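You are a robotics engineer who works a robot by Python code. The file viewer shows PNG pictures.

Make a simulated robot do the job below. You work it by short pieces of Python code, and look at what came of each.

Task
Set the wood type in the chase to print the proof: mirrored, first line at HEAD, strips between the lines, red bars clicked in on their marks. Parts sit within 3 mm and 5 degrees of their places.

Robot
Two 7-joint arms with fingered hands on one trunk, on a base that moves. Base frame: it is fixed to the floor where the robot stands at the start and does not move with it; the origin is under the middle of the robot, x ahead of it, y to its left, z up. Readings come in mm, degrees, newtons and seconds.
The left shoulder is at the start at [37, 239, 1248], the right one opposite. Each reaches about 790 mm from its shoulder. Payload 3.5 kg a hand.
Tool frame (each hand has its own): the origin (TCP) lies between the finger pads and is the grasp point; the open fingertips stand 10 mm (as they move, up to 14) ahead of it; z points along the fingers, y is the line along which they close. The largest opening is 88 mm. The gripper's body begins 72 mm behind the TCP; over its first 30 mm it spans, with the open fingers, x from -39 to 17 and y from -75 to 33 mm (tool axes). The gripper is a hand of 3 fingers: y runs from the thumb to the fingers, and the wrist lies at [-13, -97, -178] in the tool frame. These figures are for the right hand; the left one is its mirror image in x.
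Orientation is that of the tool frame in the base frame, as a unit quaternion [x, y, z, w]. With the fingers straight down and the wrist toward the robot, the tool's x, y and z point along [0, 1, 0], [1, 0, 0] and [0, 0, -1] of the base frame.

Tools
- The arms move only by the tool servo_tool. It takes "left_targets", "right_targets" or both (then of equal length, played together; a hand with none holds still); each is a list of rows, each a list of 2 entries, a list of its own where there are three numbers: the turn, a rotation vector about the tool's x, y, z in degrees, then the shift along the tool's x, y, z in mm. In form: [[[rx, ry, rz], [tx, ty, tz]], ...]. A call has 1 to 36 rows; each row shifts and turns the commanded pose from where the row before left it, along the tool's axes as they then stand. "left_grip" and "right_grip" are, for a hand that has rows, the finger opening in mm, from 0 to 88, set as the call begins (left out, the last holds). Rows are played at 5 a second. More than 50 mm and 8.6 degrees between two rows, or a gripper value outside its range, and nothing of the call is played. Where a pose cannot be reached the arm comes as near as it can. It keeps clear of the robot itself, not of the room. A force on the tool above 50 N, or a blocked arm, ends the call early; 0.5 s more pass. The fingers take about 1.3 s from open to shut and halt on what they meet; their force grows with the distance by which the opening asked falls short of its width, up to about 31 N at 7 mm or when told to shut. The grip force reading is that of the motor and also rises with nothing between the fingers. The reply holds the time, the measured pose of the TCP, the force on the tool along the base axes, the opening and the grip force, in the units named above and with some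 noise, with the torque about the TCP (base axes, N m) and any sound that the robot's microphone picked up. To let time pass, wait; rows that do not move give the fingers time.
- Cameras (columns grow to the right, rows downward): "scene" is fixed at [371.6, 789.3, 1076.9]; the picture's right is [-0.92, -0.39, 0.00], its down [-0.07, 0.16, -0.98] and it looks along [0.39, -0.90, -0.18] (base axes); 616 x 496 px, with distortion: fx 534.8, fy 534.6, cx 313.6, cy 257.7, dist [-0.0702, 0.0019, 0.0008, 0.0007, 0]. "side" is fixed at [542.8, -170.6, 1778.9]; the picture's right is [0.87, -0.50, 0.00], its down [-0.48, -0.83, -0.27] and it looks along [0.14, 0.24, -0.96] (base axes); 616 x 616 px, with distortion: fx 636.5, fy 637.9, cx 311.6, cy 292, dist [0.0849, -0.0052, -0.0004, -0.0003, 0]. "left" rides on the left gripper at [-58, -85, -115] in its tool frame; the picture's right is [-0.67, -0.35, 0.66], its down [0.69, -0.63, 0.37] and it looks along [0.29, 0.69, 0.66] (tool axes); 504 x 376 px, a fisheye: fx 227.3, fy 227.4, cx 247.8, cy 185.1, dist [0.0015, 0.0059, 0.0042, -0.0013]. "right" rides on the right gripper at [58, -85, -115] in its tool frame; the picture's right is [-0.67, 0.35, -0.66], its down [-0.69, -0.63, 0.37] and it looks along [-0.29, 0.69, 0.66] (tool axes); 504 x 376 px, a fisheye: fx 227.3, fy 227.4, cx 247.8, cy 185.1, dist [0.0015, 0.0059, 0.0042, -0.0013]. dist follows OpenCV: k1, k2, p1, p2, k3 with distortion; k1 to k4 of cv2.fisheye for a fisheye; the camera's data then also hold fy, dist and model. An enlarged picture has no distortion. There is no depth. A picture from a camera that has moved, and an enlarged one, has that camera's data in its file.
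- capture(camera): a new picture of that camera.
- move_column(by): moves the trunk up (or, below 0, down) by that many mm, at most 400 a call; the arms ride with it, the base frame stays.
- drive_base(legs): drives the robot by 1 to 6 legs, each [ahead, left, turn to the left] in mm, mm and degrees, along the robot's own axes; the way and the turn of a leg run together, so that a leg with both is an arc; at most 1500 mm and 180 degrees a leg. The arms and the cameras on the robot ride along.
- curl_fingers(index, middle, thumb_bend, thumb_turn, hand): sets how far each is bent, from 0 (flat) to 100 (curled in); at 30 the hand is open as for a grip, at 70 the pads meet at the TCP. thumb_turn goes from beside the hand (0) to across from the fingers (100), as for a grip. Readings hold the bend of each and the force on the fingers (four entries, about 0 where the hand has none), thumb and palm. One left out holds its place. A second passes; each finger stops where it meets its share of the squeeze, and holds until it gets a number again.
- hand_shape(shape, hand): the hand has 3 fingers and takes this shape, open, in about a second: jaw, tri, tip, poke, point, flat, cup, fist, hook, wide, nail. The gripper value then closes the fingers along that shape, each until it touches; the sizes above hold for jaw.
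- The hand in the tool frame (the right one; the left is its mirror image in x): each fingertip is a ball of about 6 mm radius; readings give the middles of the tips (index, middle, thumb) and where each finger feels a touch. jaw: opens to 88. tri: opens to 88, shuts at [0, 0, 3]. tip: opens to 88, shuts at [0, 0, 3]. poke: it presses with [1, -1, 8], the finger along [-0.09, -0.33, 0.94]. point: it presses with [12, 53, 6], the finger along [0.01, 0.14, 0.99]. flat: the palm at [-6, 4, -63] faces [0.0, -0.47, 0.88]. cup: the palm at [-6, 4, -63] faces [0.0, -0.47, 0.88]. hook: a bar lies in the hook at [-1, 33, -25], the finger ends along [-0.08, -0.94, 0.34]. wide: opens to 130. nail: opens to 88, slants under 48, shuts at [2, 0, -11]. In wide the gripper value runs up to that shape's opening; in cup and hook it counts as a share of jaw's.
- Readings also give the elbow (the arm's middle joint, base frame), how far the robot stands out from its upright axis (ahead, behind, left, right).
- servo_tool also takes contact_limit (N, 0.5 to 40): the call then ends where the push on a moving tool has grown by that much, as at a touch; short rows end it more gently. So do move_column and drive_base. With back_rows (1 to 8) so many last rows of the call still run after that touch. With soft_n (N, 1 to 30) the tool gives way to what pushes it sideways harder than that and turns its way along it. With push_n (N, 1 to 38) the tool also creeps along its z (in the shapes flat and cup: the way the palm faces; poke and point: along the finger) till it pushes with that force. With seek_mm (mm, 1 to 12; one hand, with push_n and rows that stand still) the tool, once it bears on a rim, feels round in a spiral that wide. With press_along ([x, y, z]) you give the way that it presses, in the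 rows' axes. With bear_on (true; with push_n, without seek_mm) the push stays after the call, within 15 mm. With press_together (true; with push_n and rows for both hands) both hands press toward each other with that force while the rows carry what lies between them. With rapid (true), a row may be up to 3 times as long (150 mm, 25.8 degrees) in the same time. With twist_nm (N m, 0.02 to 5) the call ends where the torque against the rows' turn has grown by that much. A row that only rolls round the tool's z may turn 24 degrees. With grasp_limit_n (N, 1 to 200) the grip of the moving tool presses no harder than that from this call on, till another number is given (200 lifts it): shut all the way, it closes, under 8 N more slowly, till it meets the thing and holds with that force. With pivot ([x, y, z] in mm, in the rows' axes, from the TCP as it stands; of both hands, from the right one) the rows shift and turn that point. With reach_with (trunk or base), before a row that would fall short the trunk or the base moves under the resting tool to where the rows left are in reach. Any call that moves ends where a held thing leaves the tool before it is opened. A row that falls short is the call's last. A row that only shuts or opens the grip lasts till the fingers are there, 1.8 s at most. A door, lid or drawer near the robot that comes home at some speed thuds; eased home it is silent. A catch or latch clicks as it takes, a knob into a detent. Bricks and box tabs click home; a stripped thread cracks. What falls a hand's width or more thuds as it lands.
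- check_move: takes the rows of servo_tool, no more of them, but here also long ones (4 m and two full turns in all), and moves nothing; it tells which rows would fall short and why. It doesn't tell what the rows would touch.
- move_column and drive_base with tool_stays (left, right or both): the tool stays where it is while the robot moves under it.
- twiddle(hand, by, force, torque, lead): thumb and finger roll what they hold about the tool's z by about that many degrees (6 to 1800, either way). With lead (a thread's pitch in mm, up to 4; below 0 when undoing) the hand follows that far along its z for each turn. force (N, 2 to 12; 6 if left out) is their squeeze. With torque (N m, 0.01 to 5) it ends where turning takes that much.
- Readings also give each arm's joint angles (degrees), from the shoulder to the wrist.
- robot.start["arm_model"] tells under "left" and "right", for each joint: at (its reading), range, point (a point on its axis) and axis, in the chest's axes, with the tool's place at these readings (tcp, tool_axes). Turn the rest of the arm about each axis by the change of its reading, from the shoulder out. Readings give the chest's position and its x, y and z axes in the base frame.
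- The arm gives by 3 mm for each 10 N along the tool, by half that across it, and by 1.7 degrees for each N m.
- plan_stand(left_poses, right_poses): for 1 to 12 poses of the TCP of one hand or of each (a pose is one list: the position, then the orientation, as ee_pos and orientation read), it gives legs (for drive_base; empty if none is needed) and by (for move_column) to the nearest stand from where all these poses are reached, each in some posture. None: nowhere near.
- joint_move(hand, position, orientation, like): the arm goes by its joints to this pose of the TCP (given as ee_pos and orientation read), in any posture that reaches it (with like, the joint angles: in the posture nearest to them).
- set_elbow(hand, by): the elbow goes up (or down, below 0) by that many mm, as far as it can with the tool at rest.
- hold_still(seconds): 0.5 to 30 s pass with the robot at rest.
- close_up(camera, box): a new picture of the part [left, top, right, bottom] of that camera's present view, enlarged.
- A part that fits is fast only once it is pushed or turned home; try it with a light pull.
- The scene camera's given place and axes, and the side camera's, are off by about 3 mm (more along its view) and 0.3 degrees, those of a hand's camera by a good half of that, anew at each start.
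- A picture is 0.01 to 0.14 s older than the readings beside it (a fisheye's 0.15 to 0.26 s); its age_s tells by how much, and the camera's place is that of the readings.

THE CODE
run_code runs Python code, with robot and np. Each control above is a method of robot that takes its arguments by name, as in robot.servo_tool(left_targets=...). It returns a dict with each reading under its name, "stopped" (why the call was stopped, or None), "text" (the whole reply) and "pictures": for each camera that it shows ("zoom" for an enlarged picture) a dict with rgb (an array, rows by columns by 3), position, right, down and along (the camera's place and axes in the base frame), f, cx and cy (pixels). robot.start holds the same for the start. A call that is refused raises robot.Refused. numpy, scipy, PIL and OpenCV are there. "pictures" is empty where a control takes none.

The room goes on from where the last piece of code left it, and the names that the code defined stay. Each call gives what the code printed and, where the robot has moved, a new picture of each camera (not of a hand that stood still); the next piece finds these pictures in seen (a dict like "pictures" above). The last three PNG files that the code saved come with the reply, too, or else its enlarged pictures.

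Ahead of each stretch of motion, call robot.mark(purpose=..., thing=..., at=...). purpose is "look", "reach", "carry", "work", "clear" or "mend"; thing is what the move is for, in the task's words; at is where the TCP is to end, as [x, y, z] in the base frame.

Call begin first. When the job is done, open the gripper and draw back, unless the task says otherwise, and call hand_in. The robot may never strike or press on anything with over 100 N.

Request:
begin()

```text
The code runs in /workdir/runs/start0.
time: 0.0
left_ee_pos: [474.8, 255.5, 1054.7]
left_orientation: [0.707, 0.707, -0.001, -0.001]
left_ft_force: [0.2, 1.0, -0.1]
left_torque: [-0.01, 0.01, -0.02]
left_finger_gap: 87.7
left_grasp_force: 0.0
left_shape: jaw
left_bend: [30.0, 30.0, 30.0, 97.0]
left_finger forces: [0.0, 0.0, 0.0, 0.0, 0.0, 0.1]
left_fingertips: [[-4.5, 49.2, 1.7], [9.5, 50.1, 3.1], [0.3, -49.7, 2.0]]
left_joint angles: [36.5, 54.5, -21.1, 120.6, 79.8, -111.4, 82.6]
left_elbow: [197.8, 457.5, 1118.3]
right_ee_pos: [446.4, -136.1, 1010.0]
right_orientation: [0.707, 0.708, -0.001, 0.001]
right_ft_force: [0.2, -0.6, 0.7]
right_torque: [0.02, 0.0, 0.0]
right_finger_gap: 87.5
right_grasp_force: 0.1
right_shape: jaw
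right_bend: [30.0, 30.0, 30.0, 97.0]
right_finger forces: [0.0, 0.0, 0.0, 0.0, 0.0, 0.0]
right_fingertips: [[4.5, 49.1, 2.1], [-8.5, 50.6, 2.9], [0.4, -50.1, 0.8]]
right_joint angles: [24.3, -9.9, -4.7, 122.7, 35.8, -135.4, 54.4]
right_elbow: [157.7, -175.5, 977.0]
trunk travel left (down, up): [-321.0, 133.0]
robot x, y, heading: [-0.6, -2.4, -0.2]
stands out: [540.0, 230.0, 538.0, 307.0]
chest position: [-13.8, 1.5, 1246.4]
chest axes: [[0.9987, -0.0001, -0.0508], [0.0, 1.0, -0.001], [0.0508, 0.001, 0.9987]]
at 0 s; pictures: scene, right, left, side
```

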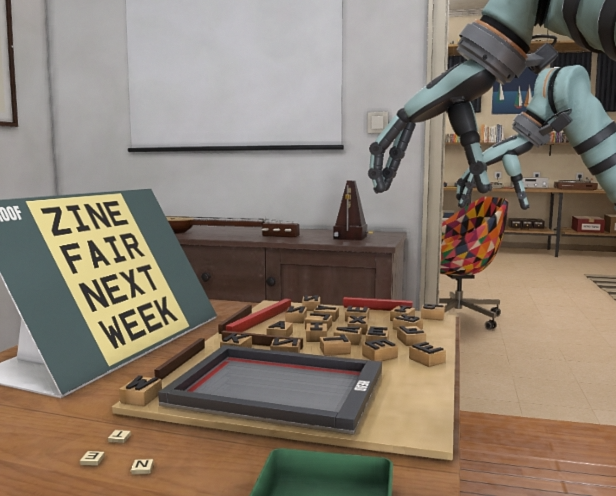

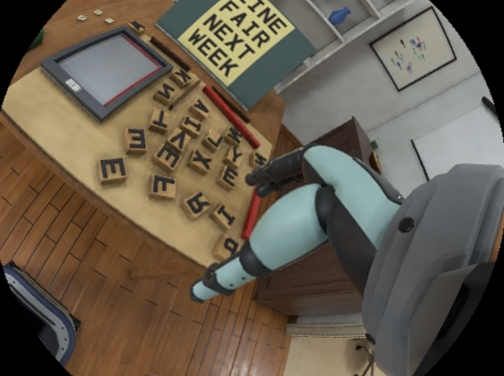

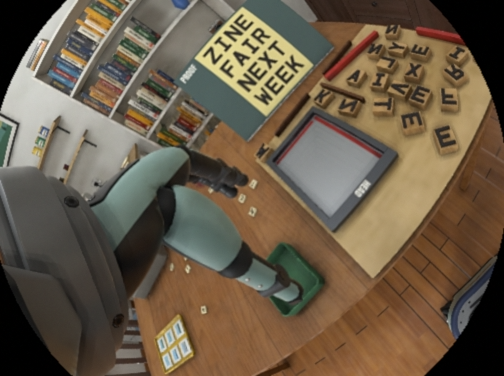

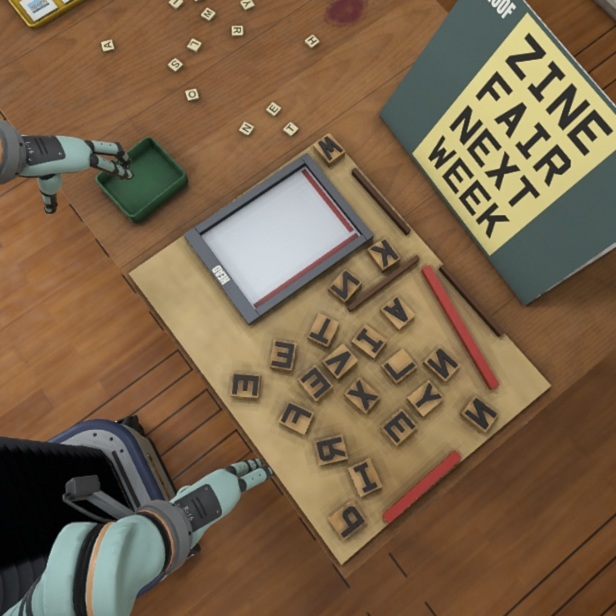

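```python
from PIL import Image
import cv2, os
print(robot.start.keys())
for k,v in robot.start['pictures'].items():
    print(k,{a:b for a,b in v.items() if a!='rgb'})
print(robot.start['arm_model'])
Z={}
def zoom(name,cam,box):
    r=robot.close_up(camera=cam,box=box)
    p=r['pictures']['zoom']; Z[name]=p
    Image.fromarray(p['rgb']).save(name+'.png')
    print(name,p['rgb'].shape,{a:b for a,b in p.items() if a!='rgb'})
    return p
zoom('s_chase','side',[170,130,390,350])
zoom('s_type','side',[220,260,500,560])
zoom('c_chase','scene',[100,270,470,470])
```

```text
dict_keys(['stopped', 'text', 'time', 'left_ee_pos', 'left_orientation', 'left_ft_force', 'left_torque', 'left_finger_gap', 'left_grasp_force', 'left_shape', 'left_bend', 'left_finger forces', 'left_fingertips', 'left_joint angles', 'left_elbow', 'right_ee_pos', 'right_orientation', 'right_ft_force', 'right_torque', 'right_finger_gap', 'right_grasp_force', 'right_shape', 'right_bend', 'right_finger forces', 'right_fingertips', 'right_joint angles', 'right_elbow', 'trunk travel left (down, up)', 'robot x, y, heading', 'stands out', 'chest position', 'chest axes', 'pictures', 'arm_model'])
scene {'position': array([ 371.6,  789.3, 1076.9]), 'right': array([-0.9192, -0.3939,  0.    ]), 'down': array([-0.0696,  0.1624, -0.9843]), 'along': array([ 0.3877, -0.9047, -0.1767]), 'f': 534.8, 'cx': 313.6, 'cy': 257.7, 'fy': 534.6, 'dist': array([-0.0702,  0.0019,  0.0008,  0.0007,  0.    ]), 'model': 'radial', 'age_s': 0.043}
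right {'position': array([ 360.5,  -78.3, 1126.5]), 'right': array([ 0.3486, -0.67  ,  0.6553]), 'down': array([-0.6301, -0.6852, -0.3653]), 'along': array([ 0.6939, -0.2856, -0.6611]), 'f': 227.3, 'cx': 247.8, 'cy': 185.1, 'fy': 227.4, 'dist': array([ 0.0015,  0.0059,  0.0042, -0.0013]), 'model': 'fisheye', 'age_s': 0.19}
left {'position': array([ 390.8,  197.2, 1168.7]), 'right': array([-0.3507, -0.6708, -0.6535]), 'down': array([-0.6312,  0.6848, -0.3642]), 'along': array([ 0.6918,  0.2847, -0.6636]), 'f': 227.3, 'cx': 247.8, 'cy': 185.1, 'fy': 227.4, 'dist': array([ 0.0015,  0.0059,  0.0042, -0.0013]), 'model': 'fisheye', 'age_s': 0.182}
side {'position': array([ 542.8, -170.6, 1778.9]), 'right': array([ 0.8671, -0.4982,  0.    ]), 'down': array([-0.4793, -0.8341, -0.2731]), 'along': array([ 0.1361,  0.2368, -0.962 ]), 'f': 636.5, 'cx': 311.6, 'cy': 292.0, 'fy': 637.9, 'dist': array([ 0.0849, -0.0052, -0.0004, -0.0003,  0.    ]), 'model': 'radial', 'age_s': 0.046}
{'left': {'at': [36.5, 54.51, -21.05, 120.64, 79.83, -111.37, 82.57], 'range': [[-66.0, 170.0], [-23.0, 147.0], [-147.0, 147.0], [2.0, 144.0], [-164.0, 164.0], [-164.0, 164.0], [-172.0, 172.0]], 'point': [[37.4, 171.8, 1.3], [49.2, 238.0, 5.1], [92.0, 307.4, -33.7], [217.3, 458.3, -116.2], [289.1, 405.6, -80.7], [389.2, 265.0, 8.7], [424.5, 265.0, -33.5]], 'axis': [[0.0007, -0.955, -0.2965], [0.8027, -0.1763, 0.5697], [-0.4739, -0.7686, 0.4298], [0.0496, -0.5106, -0.8584], [-0.515, 0.7233, -0.46], [-0.9794, -0.1125, -0.1677], [-0.6419, -0.0013, 0.7668]], 'slides': [False, False, False, False, False, False, False], 'tcp': [495.1, 252.5, -164.0], 'tool_axes': [[-0.0008, 1.0, 0.001], [0.9987, 0.0007, 0.0511], [0.0511, 0.001, -0.9987]]}, 'right': {'at': [24.27, -9.86, -4.7, 122.74, 35.84, -135.36, 54.42], 'range':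 [[-66.0, 170.0], [-23.0, 147.0], [-147.0, 147.0], [2.0, 144.0], [-164.0, 164.0], [-164.0, 164.0], [-172.0, 172.0]], 'point': [[37.4, -174.3, 0.9], [45.6, -241.1, 2.6], [78.8, -223.5, -79.6], [182.1, -176.5, -259.5], [255.5, -162.9, -199.2], [362.7, -150.7, -37.5], [398.0, -150.7, -79.7]], 'axis': [[-0.0006, -0.9556, 0.2946], [-0.9108, -0.1211, -0.3946], [0.3679, 0.1954, -0.9091], [0.2611, -0.96, -0.1007], [0.5517, 0.0629, 0.8317], [0.8608, -0.5043, 0.0685], [0.6421, 0.0001, -0.7666]], 'slides': [False, False, False, False, False, False, False], 'tcp': [468.6, -137.9, -210.1], 'tool_axes': [[0.0005, 1.0, 0.0006], [0.9987, -0.0005, 0.0514], [0.0514, 0.0006, -0.9987]]}}
s_chase (616, 616, 3) {'position': array([ 542.8, -170.6, 1778.9]), 'right': array([ 0.8671, -0.4982,  0.    ]), 'down': array([-0.4793, -0.8341, -0.2731]), 'along': array([ 0.1361,  0.2368, -0.962 ]), 'f': 1789.0, 'cx': 395.8, 'cy': 452.4, 'age_s': 0.046}
s_type (616, 616, 3) {'position': array([ 542.8, -170.6, 1778.9]), 'right': array([ 0.8671, -0.4982,  0.    ]), 'down': array([-0.4793, -0.8341, -0.2731]), 'along': array([ 0.1361,  0.2368, -0.962 ]), 'f': 1327.0, 'cx': 208.2, 'cy': 66.3, 'age_s': 0.046}
c_chase (500, 616, 3) {'position': array([ 371.6,  789.3, 1076.9]), 'right': array([-0.9192, -0.3939,  0.    ]), 'down': array([-0.0696,  0.1624, -0.9843]), 'along': array([ 0.3877, -0.9047, -0.1767]), 'f': 872.2, 'cx': 356.7, 'cy': 63.0, 'age_s': 0.043}
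at 0 s; pictures: s_chase.png, s_type.png, c_chase.png
```

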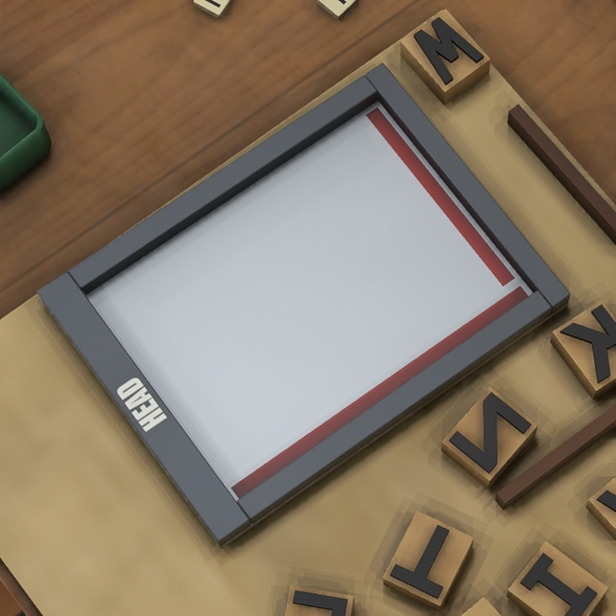

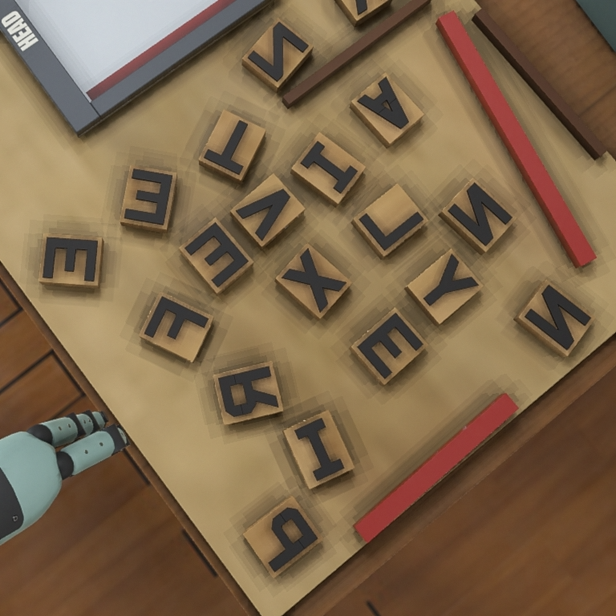

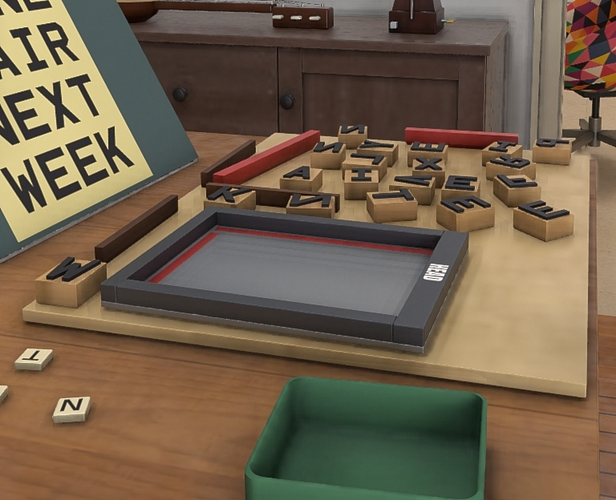

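```python
zoom('c_chaseL','scene',[105,335,245,435])
zoom('c_chaseR','scene',[280,335,420,445])
zoom('c_typeR','scene',[330,285,460,375])
```

```text
c_chaseL (500, 616, 3) {'position': array([ 371.6,  789.3, 1076.9]), 'right': array([-0.9192, -0.3939,  0.    ]), 'down': array([-0.0696,  0.1624, -0.9843]), 'along': array([ 0.3877, -0.9047, -0.1767]), 'f': 2288.3, 'cx': 910.3, 'cy': -302.2, 'age_s': 0.043}
c_chaseR (500, 616, 3) {'position': array([ 371.6,  789.3, 1076.9]), 'right': array([-0.9192, -0.3939,  0.    ]), 'down': array([-0.0696,  0.1624, -0.9843]), 'along': array([ 0.3877, -0.9047, -0.1767]), 'f': 2329.1, 'cx': 147.6, 'cy': -330.8, 'age_s': 0.043}
c_typeR (500, 616, 3) {'position': array([ 371.6,  789.3, 1076.9]), 'right': array([-0.9192, -0.3939,  0.    ]), 'down': array([-0.0696,  0.1624, -0.9843]), 'along': array([ 0.3877, -0.9047, -0.1767]), 'f': 2513.0, 'cx': -77.3, 'cy': -91.8, 'age_s': 0.043}
at 0 s; pictures: c_chaseL.png, c_chaseR.png, c_typeR.png
```

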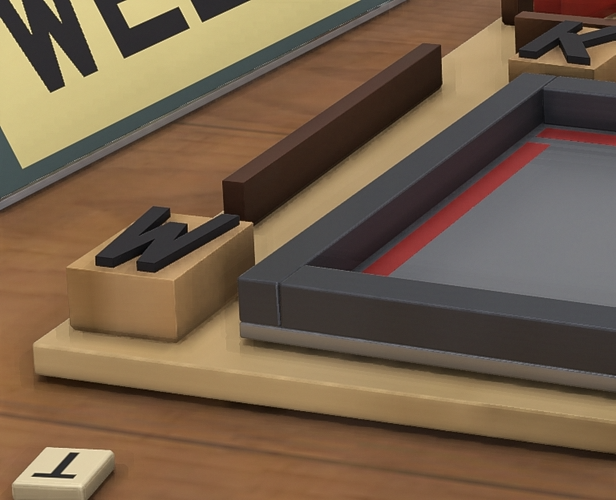

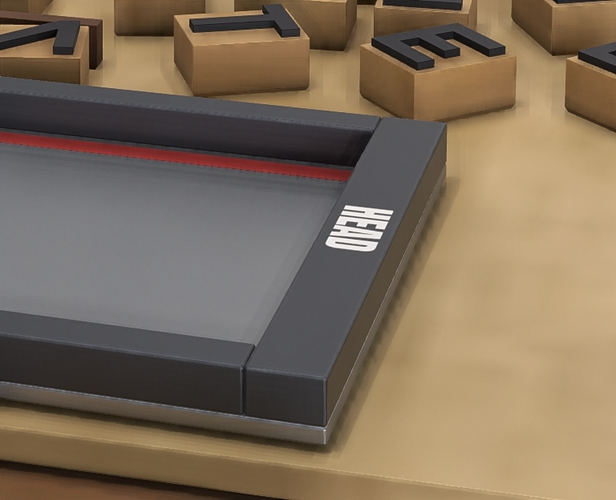

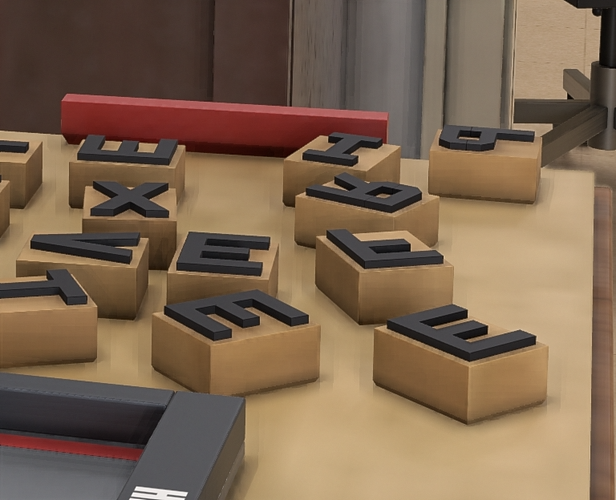

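```python
zoom('s_chaseA','side',[280,130,390,260])
zoom('s_chaseB','side',[175,215,295,335])
zoom('s_proof','side',[400,0,616,280])
```

```text
s_chaseA (616, 616, 3) {'position': array([ 542.8, -170.6, 1778.9]), 'right': array([ 0.8671, -0.4982,  0.    ]), 'down': array([-0.4793, -0.8341, -0.2731]), 'along': array([ 0.1361,  0.2368, -0.962 ]), 'f': 3042.6, 'cx': 196.3, 'cy': 768.2, 'age_s': 0.046}
s_chaseB (616, 616, 3) {'position': array([ 542.8, -170.6, 1778.9]), 'right': array([ 0.8671, -0.4982,  0.    ]), 'down': array([-0.4793, -0.8341, -0.2731]), 'along': array([ 0.1361,  0.2368, -0.962 ]), 'f': 3278.4, 'cx': 700.9, 'cy': 395.1, 'age_s': 0.046}
s_proof (616, 616, 3) {'position': array([ 542.8, -170.6, 1778.9]), 'right': array([ 0.8671, -0.4982,  0.    ]), 'down': array([-0.4793, -0.8341, -0.2731]), 'along': array([ 0.1361,  0.2368, -0.962 ]), 'f': 1429.5, 'cx': -97.9, 'cy': 642.1, 'age_s': 0.046}
at 0 s; pictures: s_chaseA.png, s_chaseB.png, s_proof.png
```

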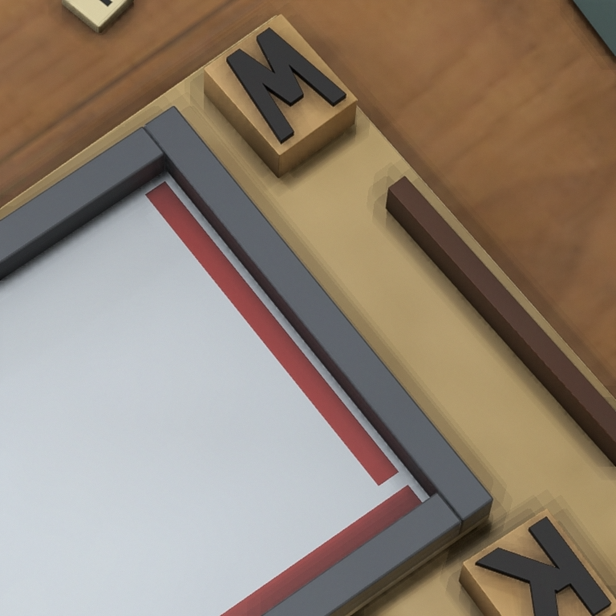

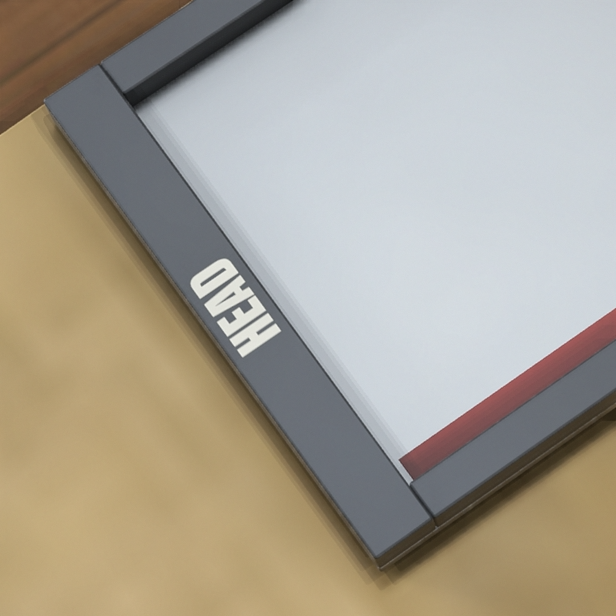

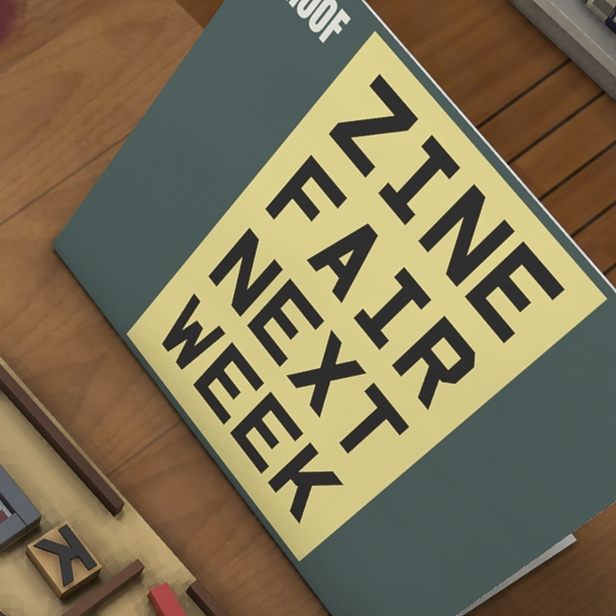

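```python
def ray(p,uv):
    u,v=uv
    if 'model' in p and p.get('model')=='fisheye':
        K=np.array([[p['f'],0,p['cx']],[0,p['fy'],p['cy']],[0,0,1]])
        x,y=cv2.fisheye.undistortPoints(np.array([[[u,v]]],float),K,np.array(p['dist'],float)).ravel()
    elif 'dist' in p and p['dist'] is not None:
        K=np.array([[p['f'],0,p['cx']],[0,p['fy'],p['cy']],[0,0,1]])
        x,y=cv2.undistortPoints(np.array([[[u,v]]],float),K,np.array(p['dist'],float)).ravel()
    else:
        x=(u-p['cx'])/p['f']; y=(v-p['cy'])/p['f']
    d=x*np.array(p['right'])+y*np.array(p['down'])+np.array(p['along'])
    return np.array(p['position'],float),d/np.linalg.norm(d)
def tri(*obs):
    A=np.zeros((3,3));b=np.zeros(3);rs=[]
    for p,uv in obs:
        if isinstance(p,str):p=Z[p]
        o,d=ray(p,uv);M=np.eye(3)-np.outer(d,d);A+=M;b+=M@o;rs.append((o,M))
    X=np.linalg.solve(A,b)
    return X,[round(float(np.linalg.norm(M@(X-o))),2) for o,M in rs]
def onz(p,uv,z):
    if isinstance(p,str):p=Z[p]
    o,d=ray(p,uv);return o+d*(z-o[2])/d[2]
def proj(p,X):
    if isinstance(p,str):p=Z[p]
    X=np.atleast_2d(np.array(X,float))-np.array(p['position'])
    c=np.stack([X@np.array(p['right']),X@np.array(p['down']),X@np.array(p['along'])],1)
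    if p.get('model')=='fisheye':
        r=np.hypot(c[:,0],c[:,1]);th=np.arctan2(r,c[:,2]);k=p['dist']
        td=th*(1+k[0]*th**2+k[1]*th**4+k[2]*th**6+k[3]*th**8)
        s=td/np.maximum(r,1e-9)
        return np.stack([p['f']*c[:,0]*s+p['cx'],p['fy']*c[:,1]*s+p['cy']],1)
    x=c[:,0]/c[:,2];y=c[:,1]/c[:,2]
    if p.get('dist') is not None:
        k1,k2,p1,p2,k3=p['dist'];r2=x*x+y*y;f=1+k1*r2+k2*r2**2+k3*r2**3
        x,y=x*f+2*p1*x*y+p2*(r2+2*x*x),y*f+p1*(r2+2*y*y)+2*p2*x*y
        return np.stack([p['f']*x+p['cx'],p['fy']*y+p['cy']],1)
    return np.stack([p['f']*x+p['cx'],p['f']*y+p['cy']],1)
np.set_printoptions(precision=2,suppress=True,linewidth=160)
print('HL',tri(('s_chaseB',(46,102)),('c_chaseR',(325,378))))
print('HR',tri(('s_chaseB',(379,559)),('c_chaseR',(446,123))))
print('FL',tri(('s_chaseA',(175,106)),('c_chaseL',(239,279))))
print('FR',tri(('s_chaseA',(491,503)),('c_chaseL',(520,73))))
print('inner HL',tri(('s_chaseB',(121,92)),('c_chaseR',(255,345))))
print('inner HR',tri(('s_chaseB',(412,483)),('c_chaseR',(373,131))))
print('inner FL',tri(('s_chaseA',(164,152)),('c_chaseL',(297,265))))
print('inner FR',tri(('s_chaseA',(436,493)),('c_chaseL',(545,91))))
print('mark foot R a',tri(('s_chaseA',(381,485)),('c_chaseL',(549,145))))
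print('W corner',tri(('s_chaseA',(205,68)),('c_chaseL',(176,279))))
print('W corner',tri(('s_chaseA',(280,14)),('c_chaseL',(67,268))))
print('W corner',tri(('s_chaseA',(281,149)),('c_chaseL',(253,222))))
print('strip',tri(('s_chaseA',(405,177)),('c_chaseL',(223,180))))
print('strip',tri(('s_chaseA',(388,188)),('c_chaseL',(244,182))))
```

```text
HL (array([548.63, 261.43, 792.92]), [0.22, 0.22])
HR (array([569.85,  76.08, 792.33]), [0.25, 0.25])
FL (array([798.71, 290.33, 792.27]), [0.29, 0.29])
FR (array([819.78, 105.11, 791.38]), [1.44, 1.44])
inner HL (array([571.11, 252.3 , 793.42]), [0.14, 0.14])
inner HR (array([590.11,  92.25, 792.26]), [0.38, 0.38])
inner FL (array([787.12, 276.93, 792.75]), [0.8, 0.8])
inner FR (array([803.58, 116.9 , 791.25]), [0.31, 0.31])
mark foot R a (array([792.03, 133.  , 778.17]), [0.11, 0.11])
W corner (array([815.45, 297.91, 792.5 ]), [0.43, 0.43])
W corner (array([850.42, 303.76, 791.98]), [0.01, 0.01])
W corner (array([822.31, 255.97, 792.74]), [1.04, 1.04])
strip (array([857.18, 226.47, 789.45]), [0.11, 0.11])
strip (array([849.5 , 225.61, 789.72]), [0.01, 0.01])
at 0 s; pictures: none, as the robot has not moved
```

```python
def tiles(cam,x0,y0,x1,y1,size=102,step=88):
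    out=[]
    for v in np.arange(y0,y1,step):
        for u in np.arange(x0,x1,step):
            u=int(min(u,616-size));v2=int(min(v,(616 if cam=='side' else 496)-size))
            r=robot.close_up(camera=cam,box=[u,v2,u+size,v2+size]); out.append(r['pictures']['zoom'])
    return out
T0=tiles('side',170,120,560,570)
print(len(T0))
def ortho(ts,z,xr,yr,s=3,ang=0,org=(0,0)):
    # picture: up = +x', left = +y'
    xs=np.arange(xr[1],xr[0],-1/s);ys=np.arange(yr[1],yr[0],-1/s)
    X,Y=np.meshgrid(xs,ys,indexing='ij')
    c,sn=np.cos(np.radians(ang)),np.sin(np.radians(ang))
    P=np.stack([(org[0]+c*X-sn*Y).ravel(),(org[1]+sn*X+c*Y).ravel(),np.full(X.size,z)],1)
    acc=np.zeros(X.shape+(3,));W=np.zeros(X.shape)
    for p in ts:
        uv=proj(p,P).astype(np.float32).reshape(X.shape+(2,))
        h,w=p['rgb'].shape[:2]
        wt=np.minimum(np.minimum(uv[...,0],w-1-uv[...,0]),np.minimum(uv[...,1],h-1-uv[...,1])).clip(0,60)
        if wt.max()<=0: continue
        im=cv2.remap(p['rgb'],uv[...,0],uv[...,1],cv2.INTER_LINEAR).astype(float)
        acc+=im*wt[...,None];W+=wt
    return (acc/np.maximum(W,1e-6)[...,None]).astype(np.uint8)
def grid(im,xr,yr,s,step=50):
    im=im.copy()
    for x in range(int(np.ceil(xr[0]/step)*step),int(xr[1]),step):
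        r=int(round((xr[1]-x)*s));cv2.line(im,(0,r),(12,r),(0,255,255),1);cv2.putText(im,str(x),(14,r+4),0,0.4,(0,255,255),1)
    for y in range(int(np.ceil(yr[0]/step)*step),int(yr[1]),step):
        c=int(round((yr[1]-y)*s));cv2.line(im,(c,0),(c,12),(0,255,255),1);cv2.putText(im,str(y),(c-12,24),0,0.4,(0,255,255),1)
    return im
xr=(450,920);yr=(-300,330)
im=ortho(T0,792.3,xr,yr,2)
Image.fromarray(grid(im,xr,yr,2)).save('o.png')
```

```text
30
at 0 s; pictures: o.png
```

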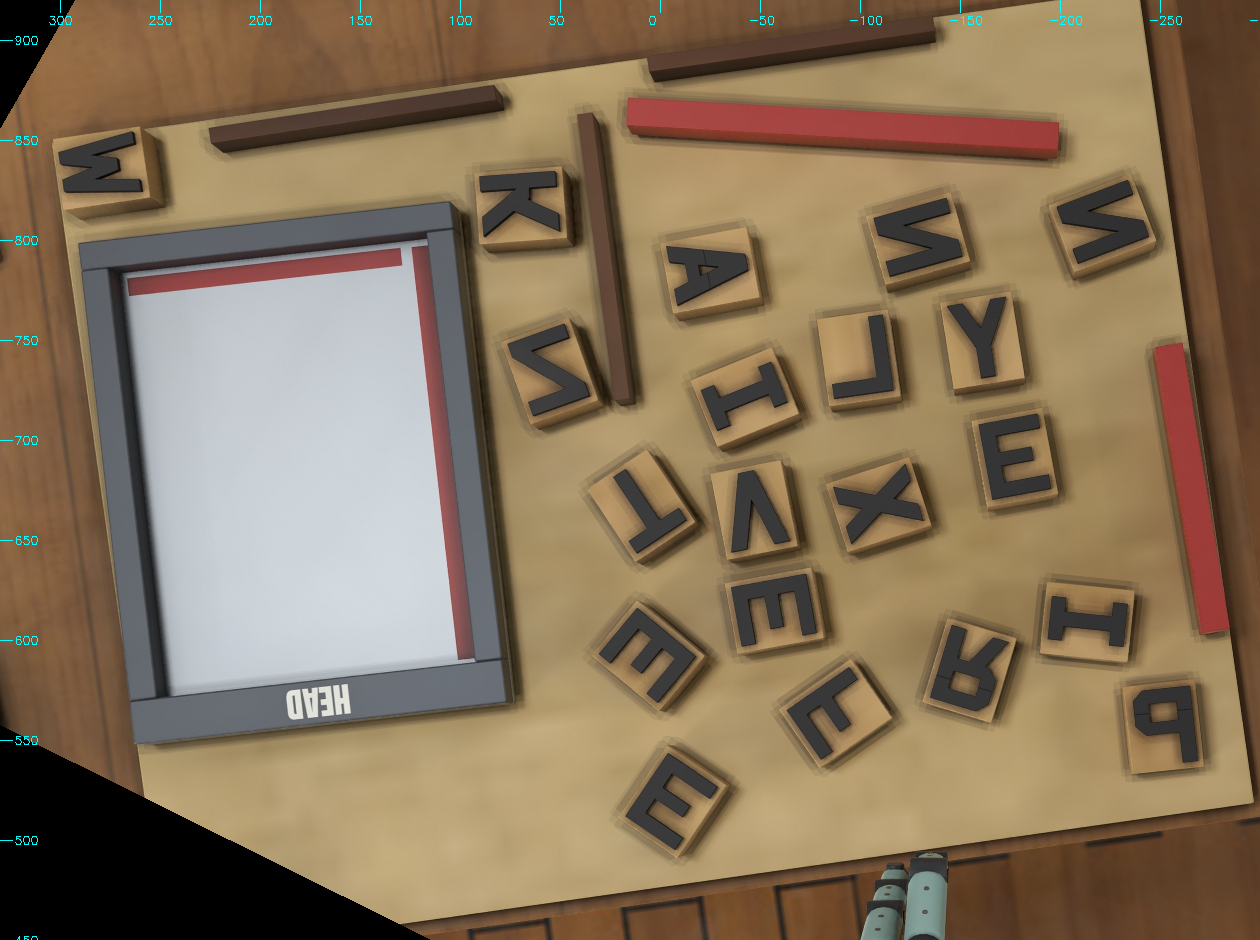

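```python
org=(570.6,252.6);ang=6.55
xr=(-30,240);yr=(-185,25)
im=ortho(T0,792.3,xr,yr,4,ang,org)
Image.fromarray(grid(im,xr,yr,4,10)).save('o1.png')
im=ortho(T0,778.2,xr,yr,4,ang,org)
Image.fromarray(grid(im,xr,yr,4,10)).save('o2.png')
TS=tiles('scene',100,280,440,450)
def mosaic(ts,u0,v0,u1,v1,s):
    pass
zoom('c_far','scene',[200,280,302,360])
a=Z['c_far']['rgb'];b=zoom('c_bar','scene',[330,275,432,345])['rgb']
Image.fromarray(np.hstack([a,b])).save('o3.png')
os.remove('c_far.png');os.remove('c_bar.png')
```

```text
c_far (500, 616, 3) {'position': array([ 371.6,  789.3, 1076.9]), 'right': array([-0.92, -0.39,  0.  ]), 'down': array([-0.07,  0.16, -0.98]), 'along': array([ 0.39, -0.9 , -0.18]), 'f': 3206.6, 'cx': 685.3, 'cy': -125.1, 'age_s': 0.043}
c_bar (500, 616, 3) {'position': array([ 371.6,  789.3, 1076.9]), 'right': array([-0.92, -0.39,  0.  ]), 'down': array([-0.07,  0.16, -0.98]), 'along': array([ 0.39, -0.9 , -0.18]), 'f': 3214.8, 'cx': -98.9, 'cy': -65.5, 'age_s': 0.043}
at 0 s; pictures: o1.png, o2.png, o3.png
```

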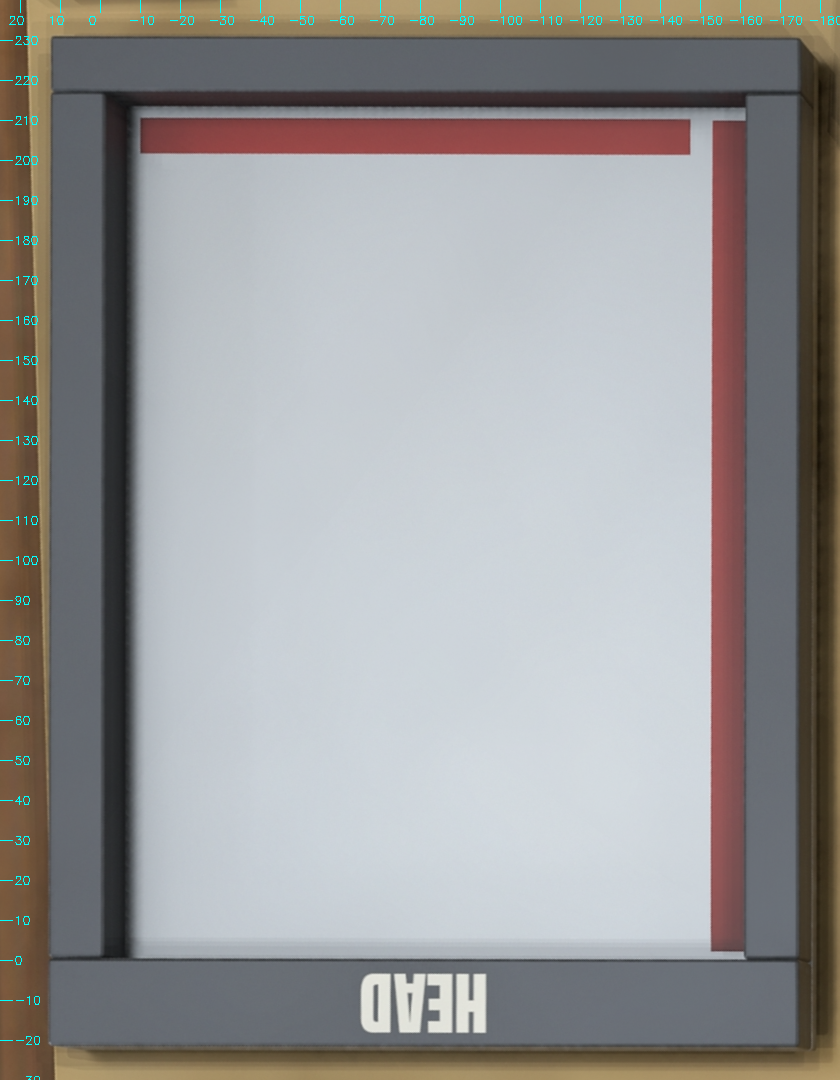

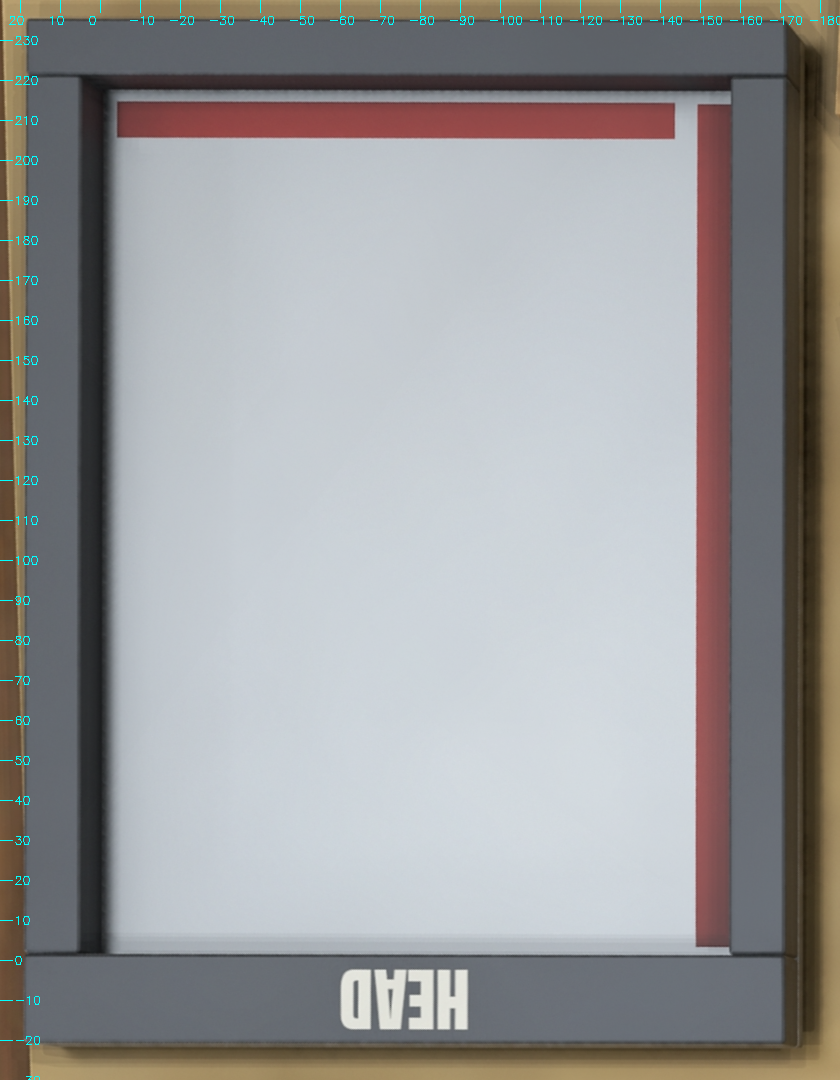

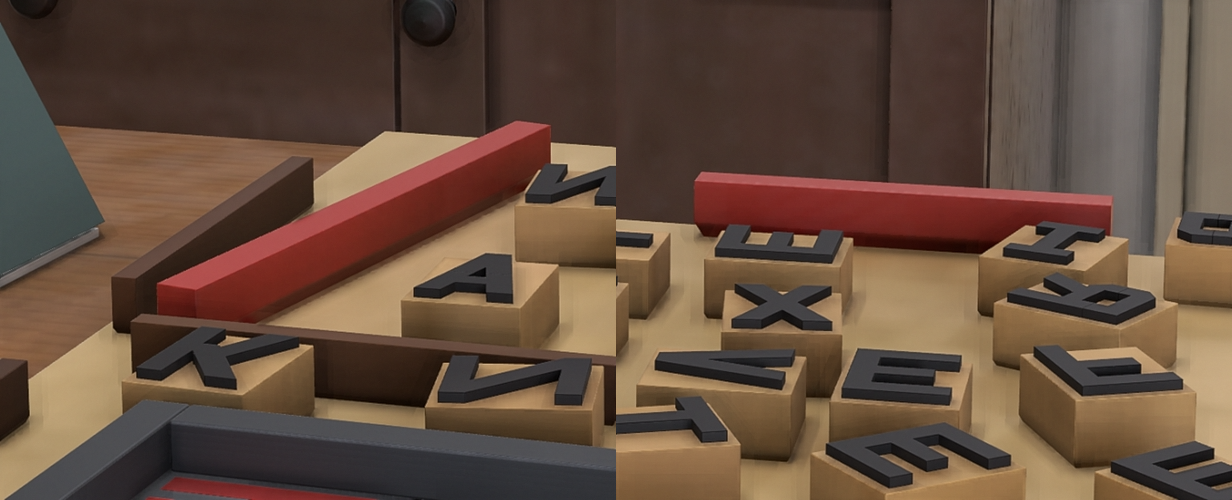

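```python
def px2w(c,r): return (920-r/2,330-c/2)
# name: (col,row, letter-up angle)
B0={'W':(101,168,-81),'K':(521,205,92),'A':(709,270,-80),'N1':(916,238,-75),'N2':(1098,221,-68),'Z':(549,370,200),'I1':(744,396,-65),'I2':(1087,620,-95),
'E1':(1013,456,188),'E2':(773,609,98),'E3':(649,654,52),'E4':(673,800,145),'F':(834,712,123),'R':(968,668,163),'X':(878,504,-72),'T':(640,505,213),
'L':(857,357,6),'Y':(981,339,8),'V':(755,509,190),'P':(1161,725,5)}
B={k:[*px2w(c,r),a] for k,(c,r,a) in B0.items()}
def sheet(B,ts,z=792.3,s=4,h=32,box=None,cols=5):
    ims=[]
    for k,(x,y,a) in B.items():
        im=ortho(ts,z,(-h,h),(-h,h),s,a,(x,y)).copy()
        if box:
            cv2.rectangle(im,(int(round((h-box[0]/2)*s)),int(round((h-box[1]/2)*s))),(int(round((h+box[0]/2)*s)),int(round((h+box[1]/2)*s))),(0,255,255),1)
        cv2.putText(im,k,(3,14),0,0.5,(255,255,255),1);ims.append(im)
    while len(ims)%cols: ims.append(np.zeros_like(ims[0]))
    return np.vstack([np.hstack(ims[i:i+cols]) for i in range(0,len(ims),cols)])
Image.fromarray(sheet(B,T0)).save('o1.png')
```

```text
at 0 s; pictures: o1.png
```

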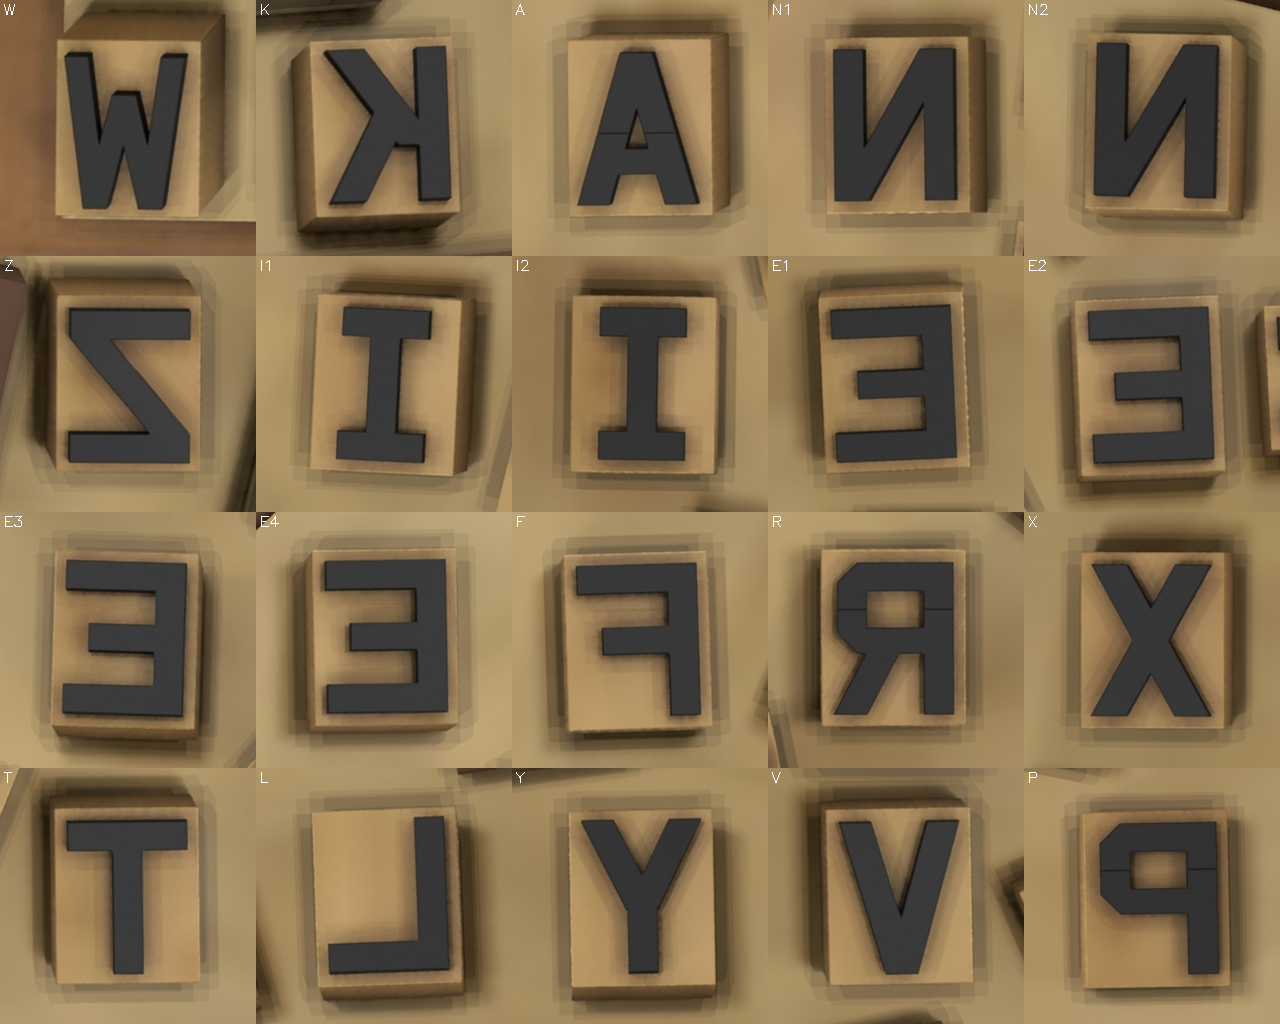

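```python
from scipy.optimize import minimize, least_squares
from scipy import ndimage as ndi
def glyphmask(ts,x,y,a,z=793.8,s=8,h=26):
    im=ortho(ts,z,(-h,h),(-h,h),s,a,(x,y)).astype(float)
    m=((im[...,0]-im[...,2])<16)&(im.mean(2)<95)
    m=ndi.binary_opening(m,iterations=2)
    l,n=ndi.label(m)
    rr,cc=np.mgrid[:m.shape[0],:m.shape[1]]
    core=(abs(rr-h*s)<17*s)&(abs(cc-h*s)<13*s)
    keep=[i for i in range(1,n+1) if (core&(l==i)).sum()>0.4*(l==i).sum() and (l==i).sum()>300]
    return np.isin(l,keep)
def fitblock(ts,x,y,a,z=793.8):
    s=8;h=26
    m=glyphmask(ts,x,y,a,z,s,h)
    r,c=np.nonzero(m^ndi.binary_erosion(m));P=np.stack([h-r/s,h-c/s],1)
    best=None
    for da in np.arange(-8,8,0.1):
        t=np.radians(da);u=P@[np.cos(t),np.sin(t)];v=P@[-np.sin(t),np.cos(t)]
        ul,uh=np.percentile(u,[0.5,99.5]);vl,vh=np.percentile(v,[0.5,99.5])
        sc=(uh-ul)
        if best is None or sc<best[0]:best=(sc,da,(ul+uh)/2,(vl+vh)/2,uh-ul,vh-vl)
    _,da,u,v,H,W=best;t=np.radians(a+da)
    return [x+u*np.cos(t)-v*np.sin(t),y+u*np.sin(t)+v*np.cos(t),a+da],(H,W)
B1={}
for k,(x,y,a) in B.items():
    B1[k],hw=fitblock(T0,x,y,a);print(k,np.array(B1[k]),np.array(hw))
Image.fromarray(sheet(B1,T0,box=(36,44))).save('o1.png')
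xr=(700,925);yr=(-300,240)
Image.fromarray(grid(ortho(T0,789.6,xr,yr,3),xr,yr,3,20)).save('o2.png')
Image.fromarray(robot.close_up(camera='side',box=[0,250,366,616])['pictures']['zoom']['rgb']).save('o3.png')
```

```text
W [836.3 279.6 -81.8] [38.4  29.86]
K [818.05  69.95  94.1 ] [38.06 29.58]
A [785.26 -24.7  -79.4 ] [37.81 29.19]
N1 [ 801.16 -128.89  -74.3 ] [37.53 30.18]
N2 [ 808.93 -221.15  -69.1 ] [37.92 30.16]
Z [734.91  55.41 199.6 ] [38.15 29.92]
I1 [721.8  -42.08 -68.  ] [37.8  21.62]
I2 [ 609.37 -213.54  -95.9 ] [37.89 21.29]
E1 [ 691.66 -177.21  190.5 ] [37.9  29.69]
E2 [615.06 -56.92 100.2 ] [37.87 29.81]
E3 [592.49   6.17  50.3 ] [38.06 29.84]
E4 [519.53  -5.84 145.9 ] [37.92 29.89]
F [563.48 -87.32 124.1 ] [37.7  30.01]
R [ 585.31 -154.2   163.3 ] [37.61 28.98]
X [ 668.07 -109.09  -72.3 ] [37.62 28.63]
T [667.52   9.57 213.5 ] [37.99 29.77]
L [741.45 -99.2    8.5 ] [37.99 29.94]
Y [ 750.28 -161.      8.9 ] [38.   28.65]
V [665.4  -46.76 190.9 ] [37.89 28.95]
P [ 557.26 -252.09    5.  ] [37.5  29.38]
at 0 s; pictures: o1.png, o2.png, o3.png
```

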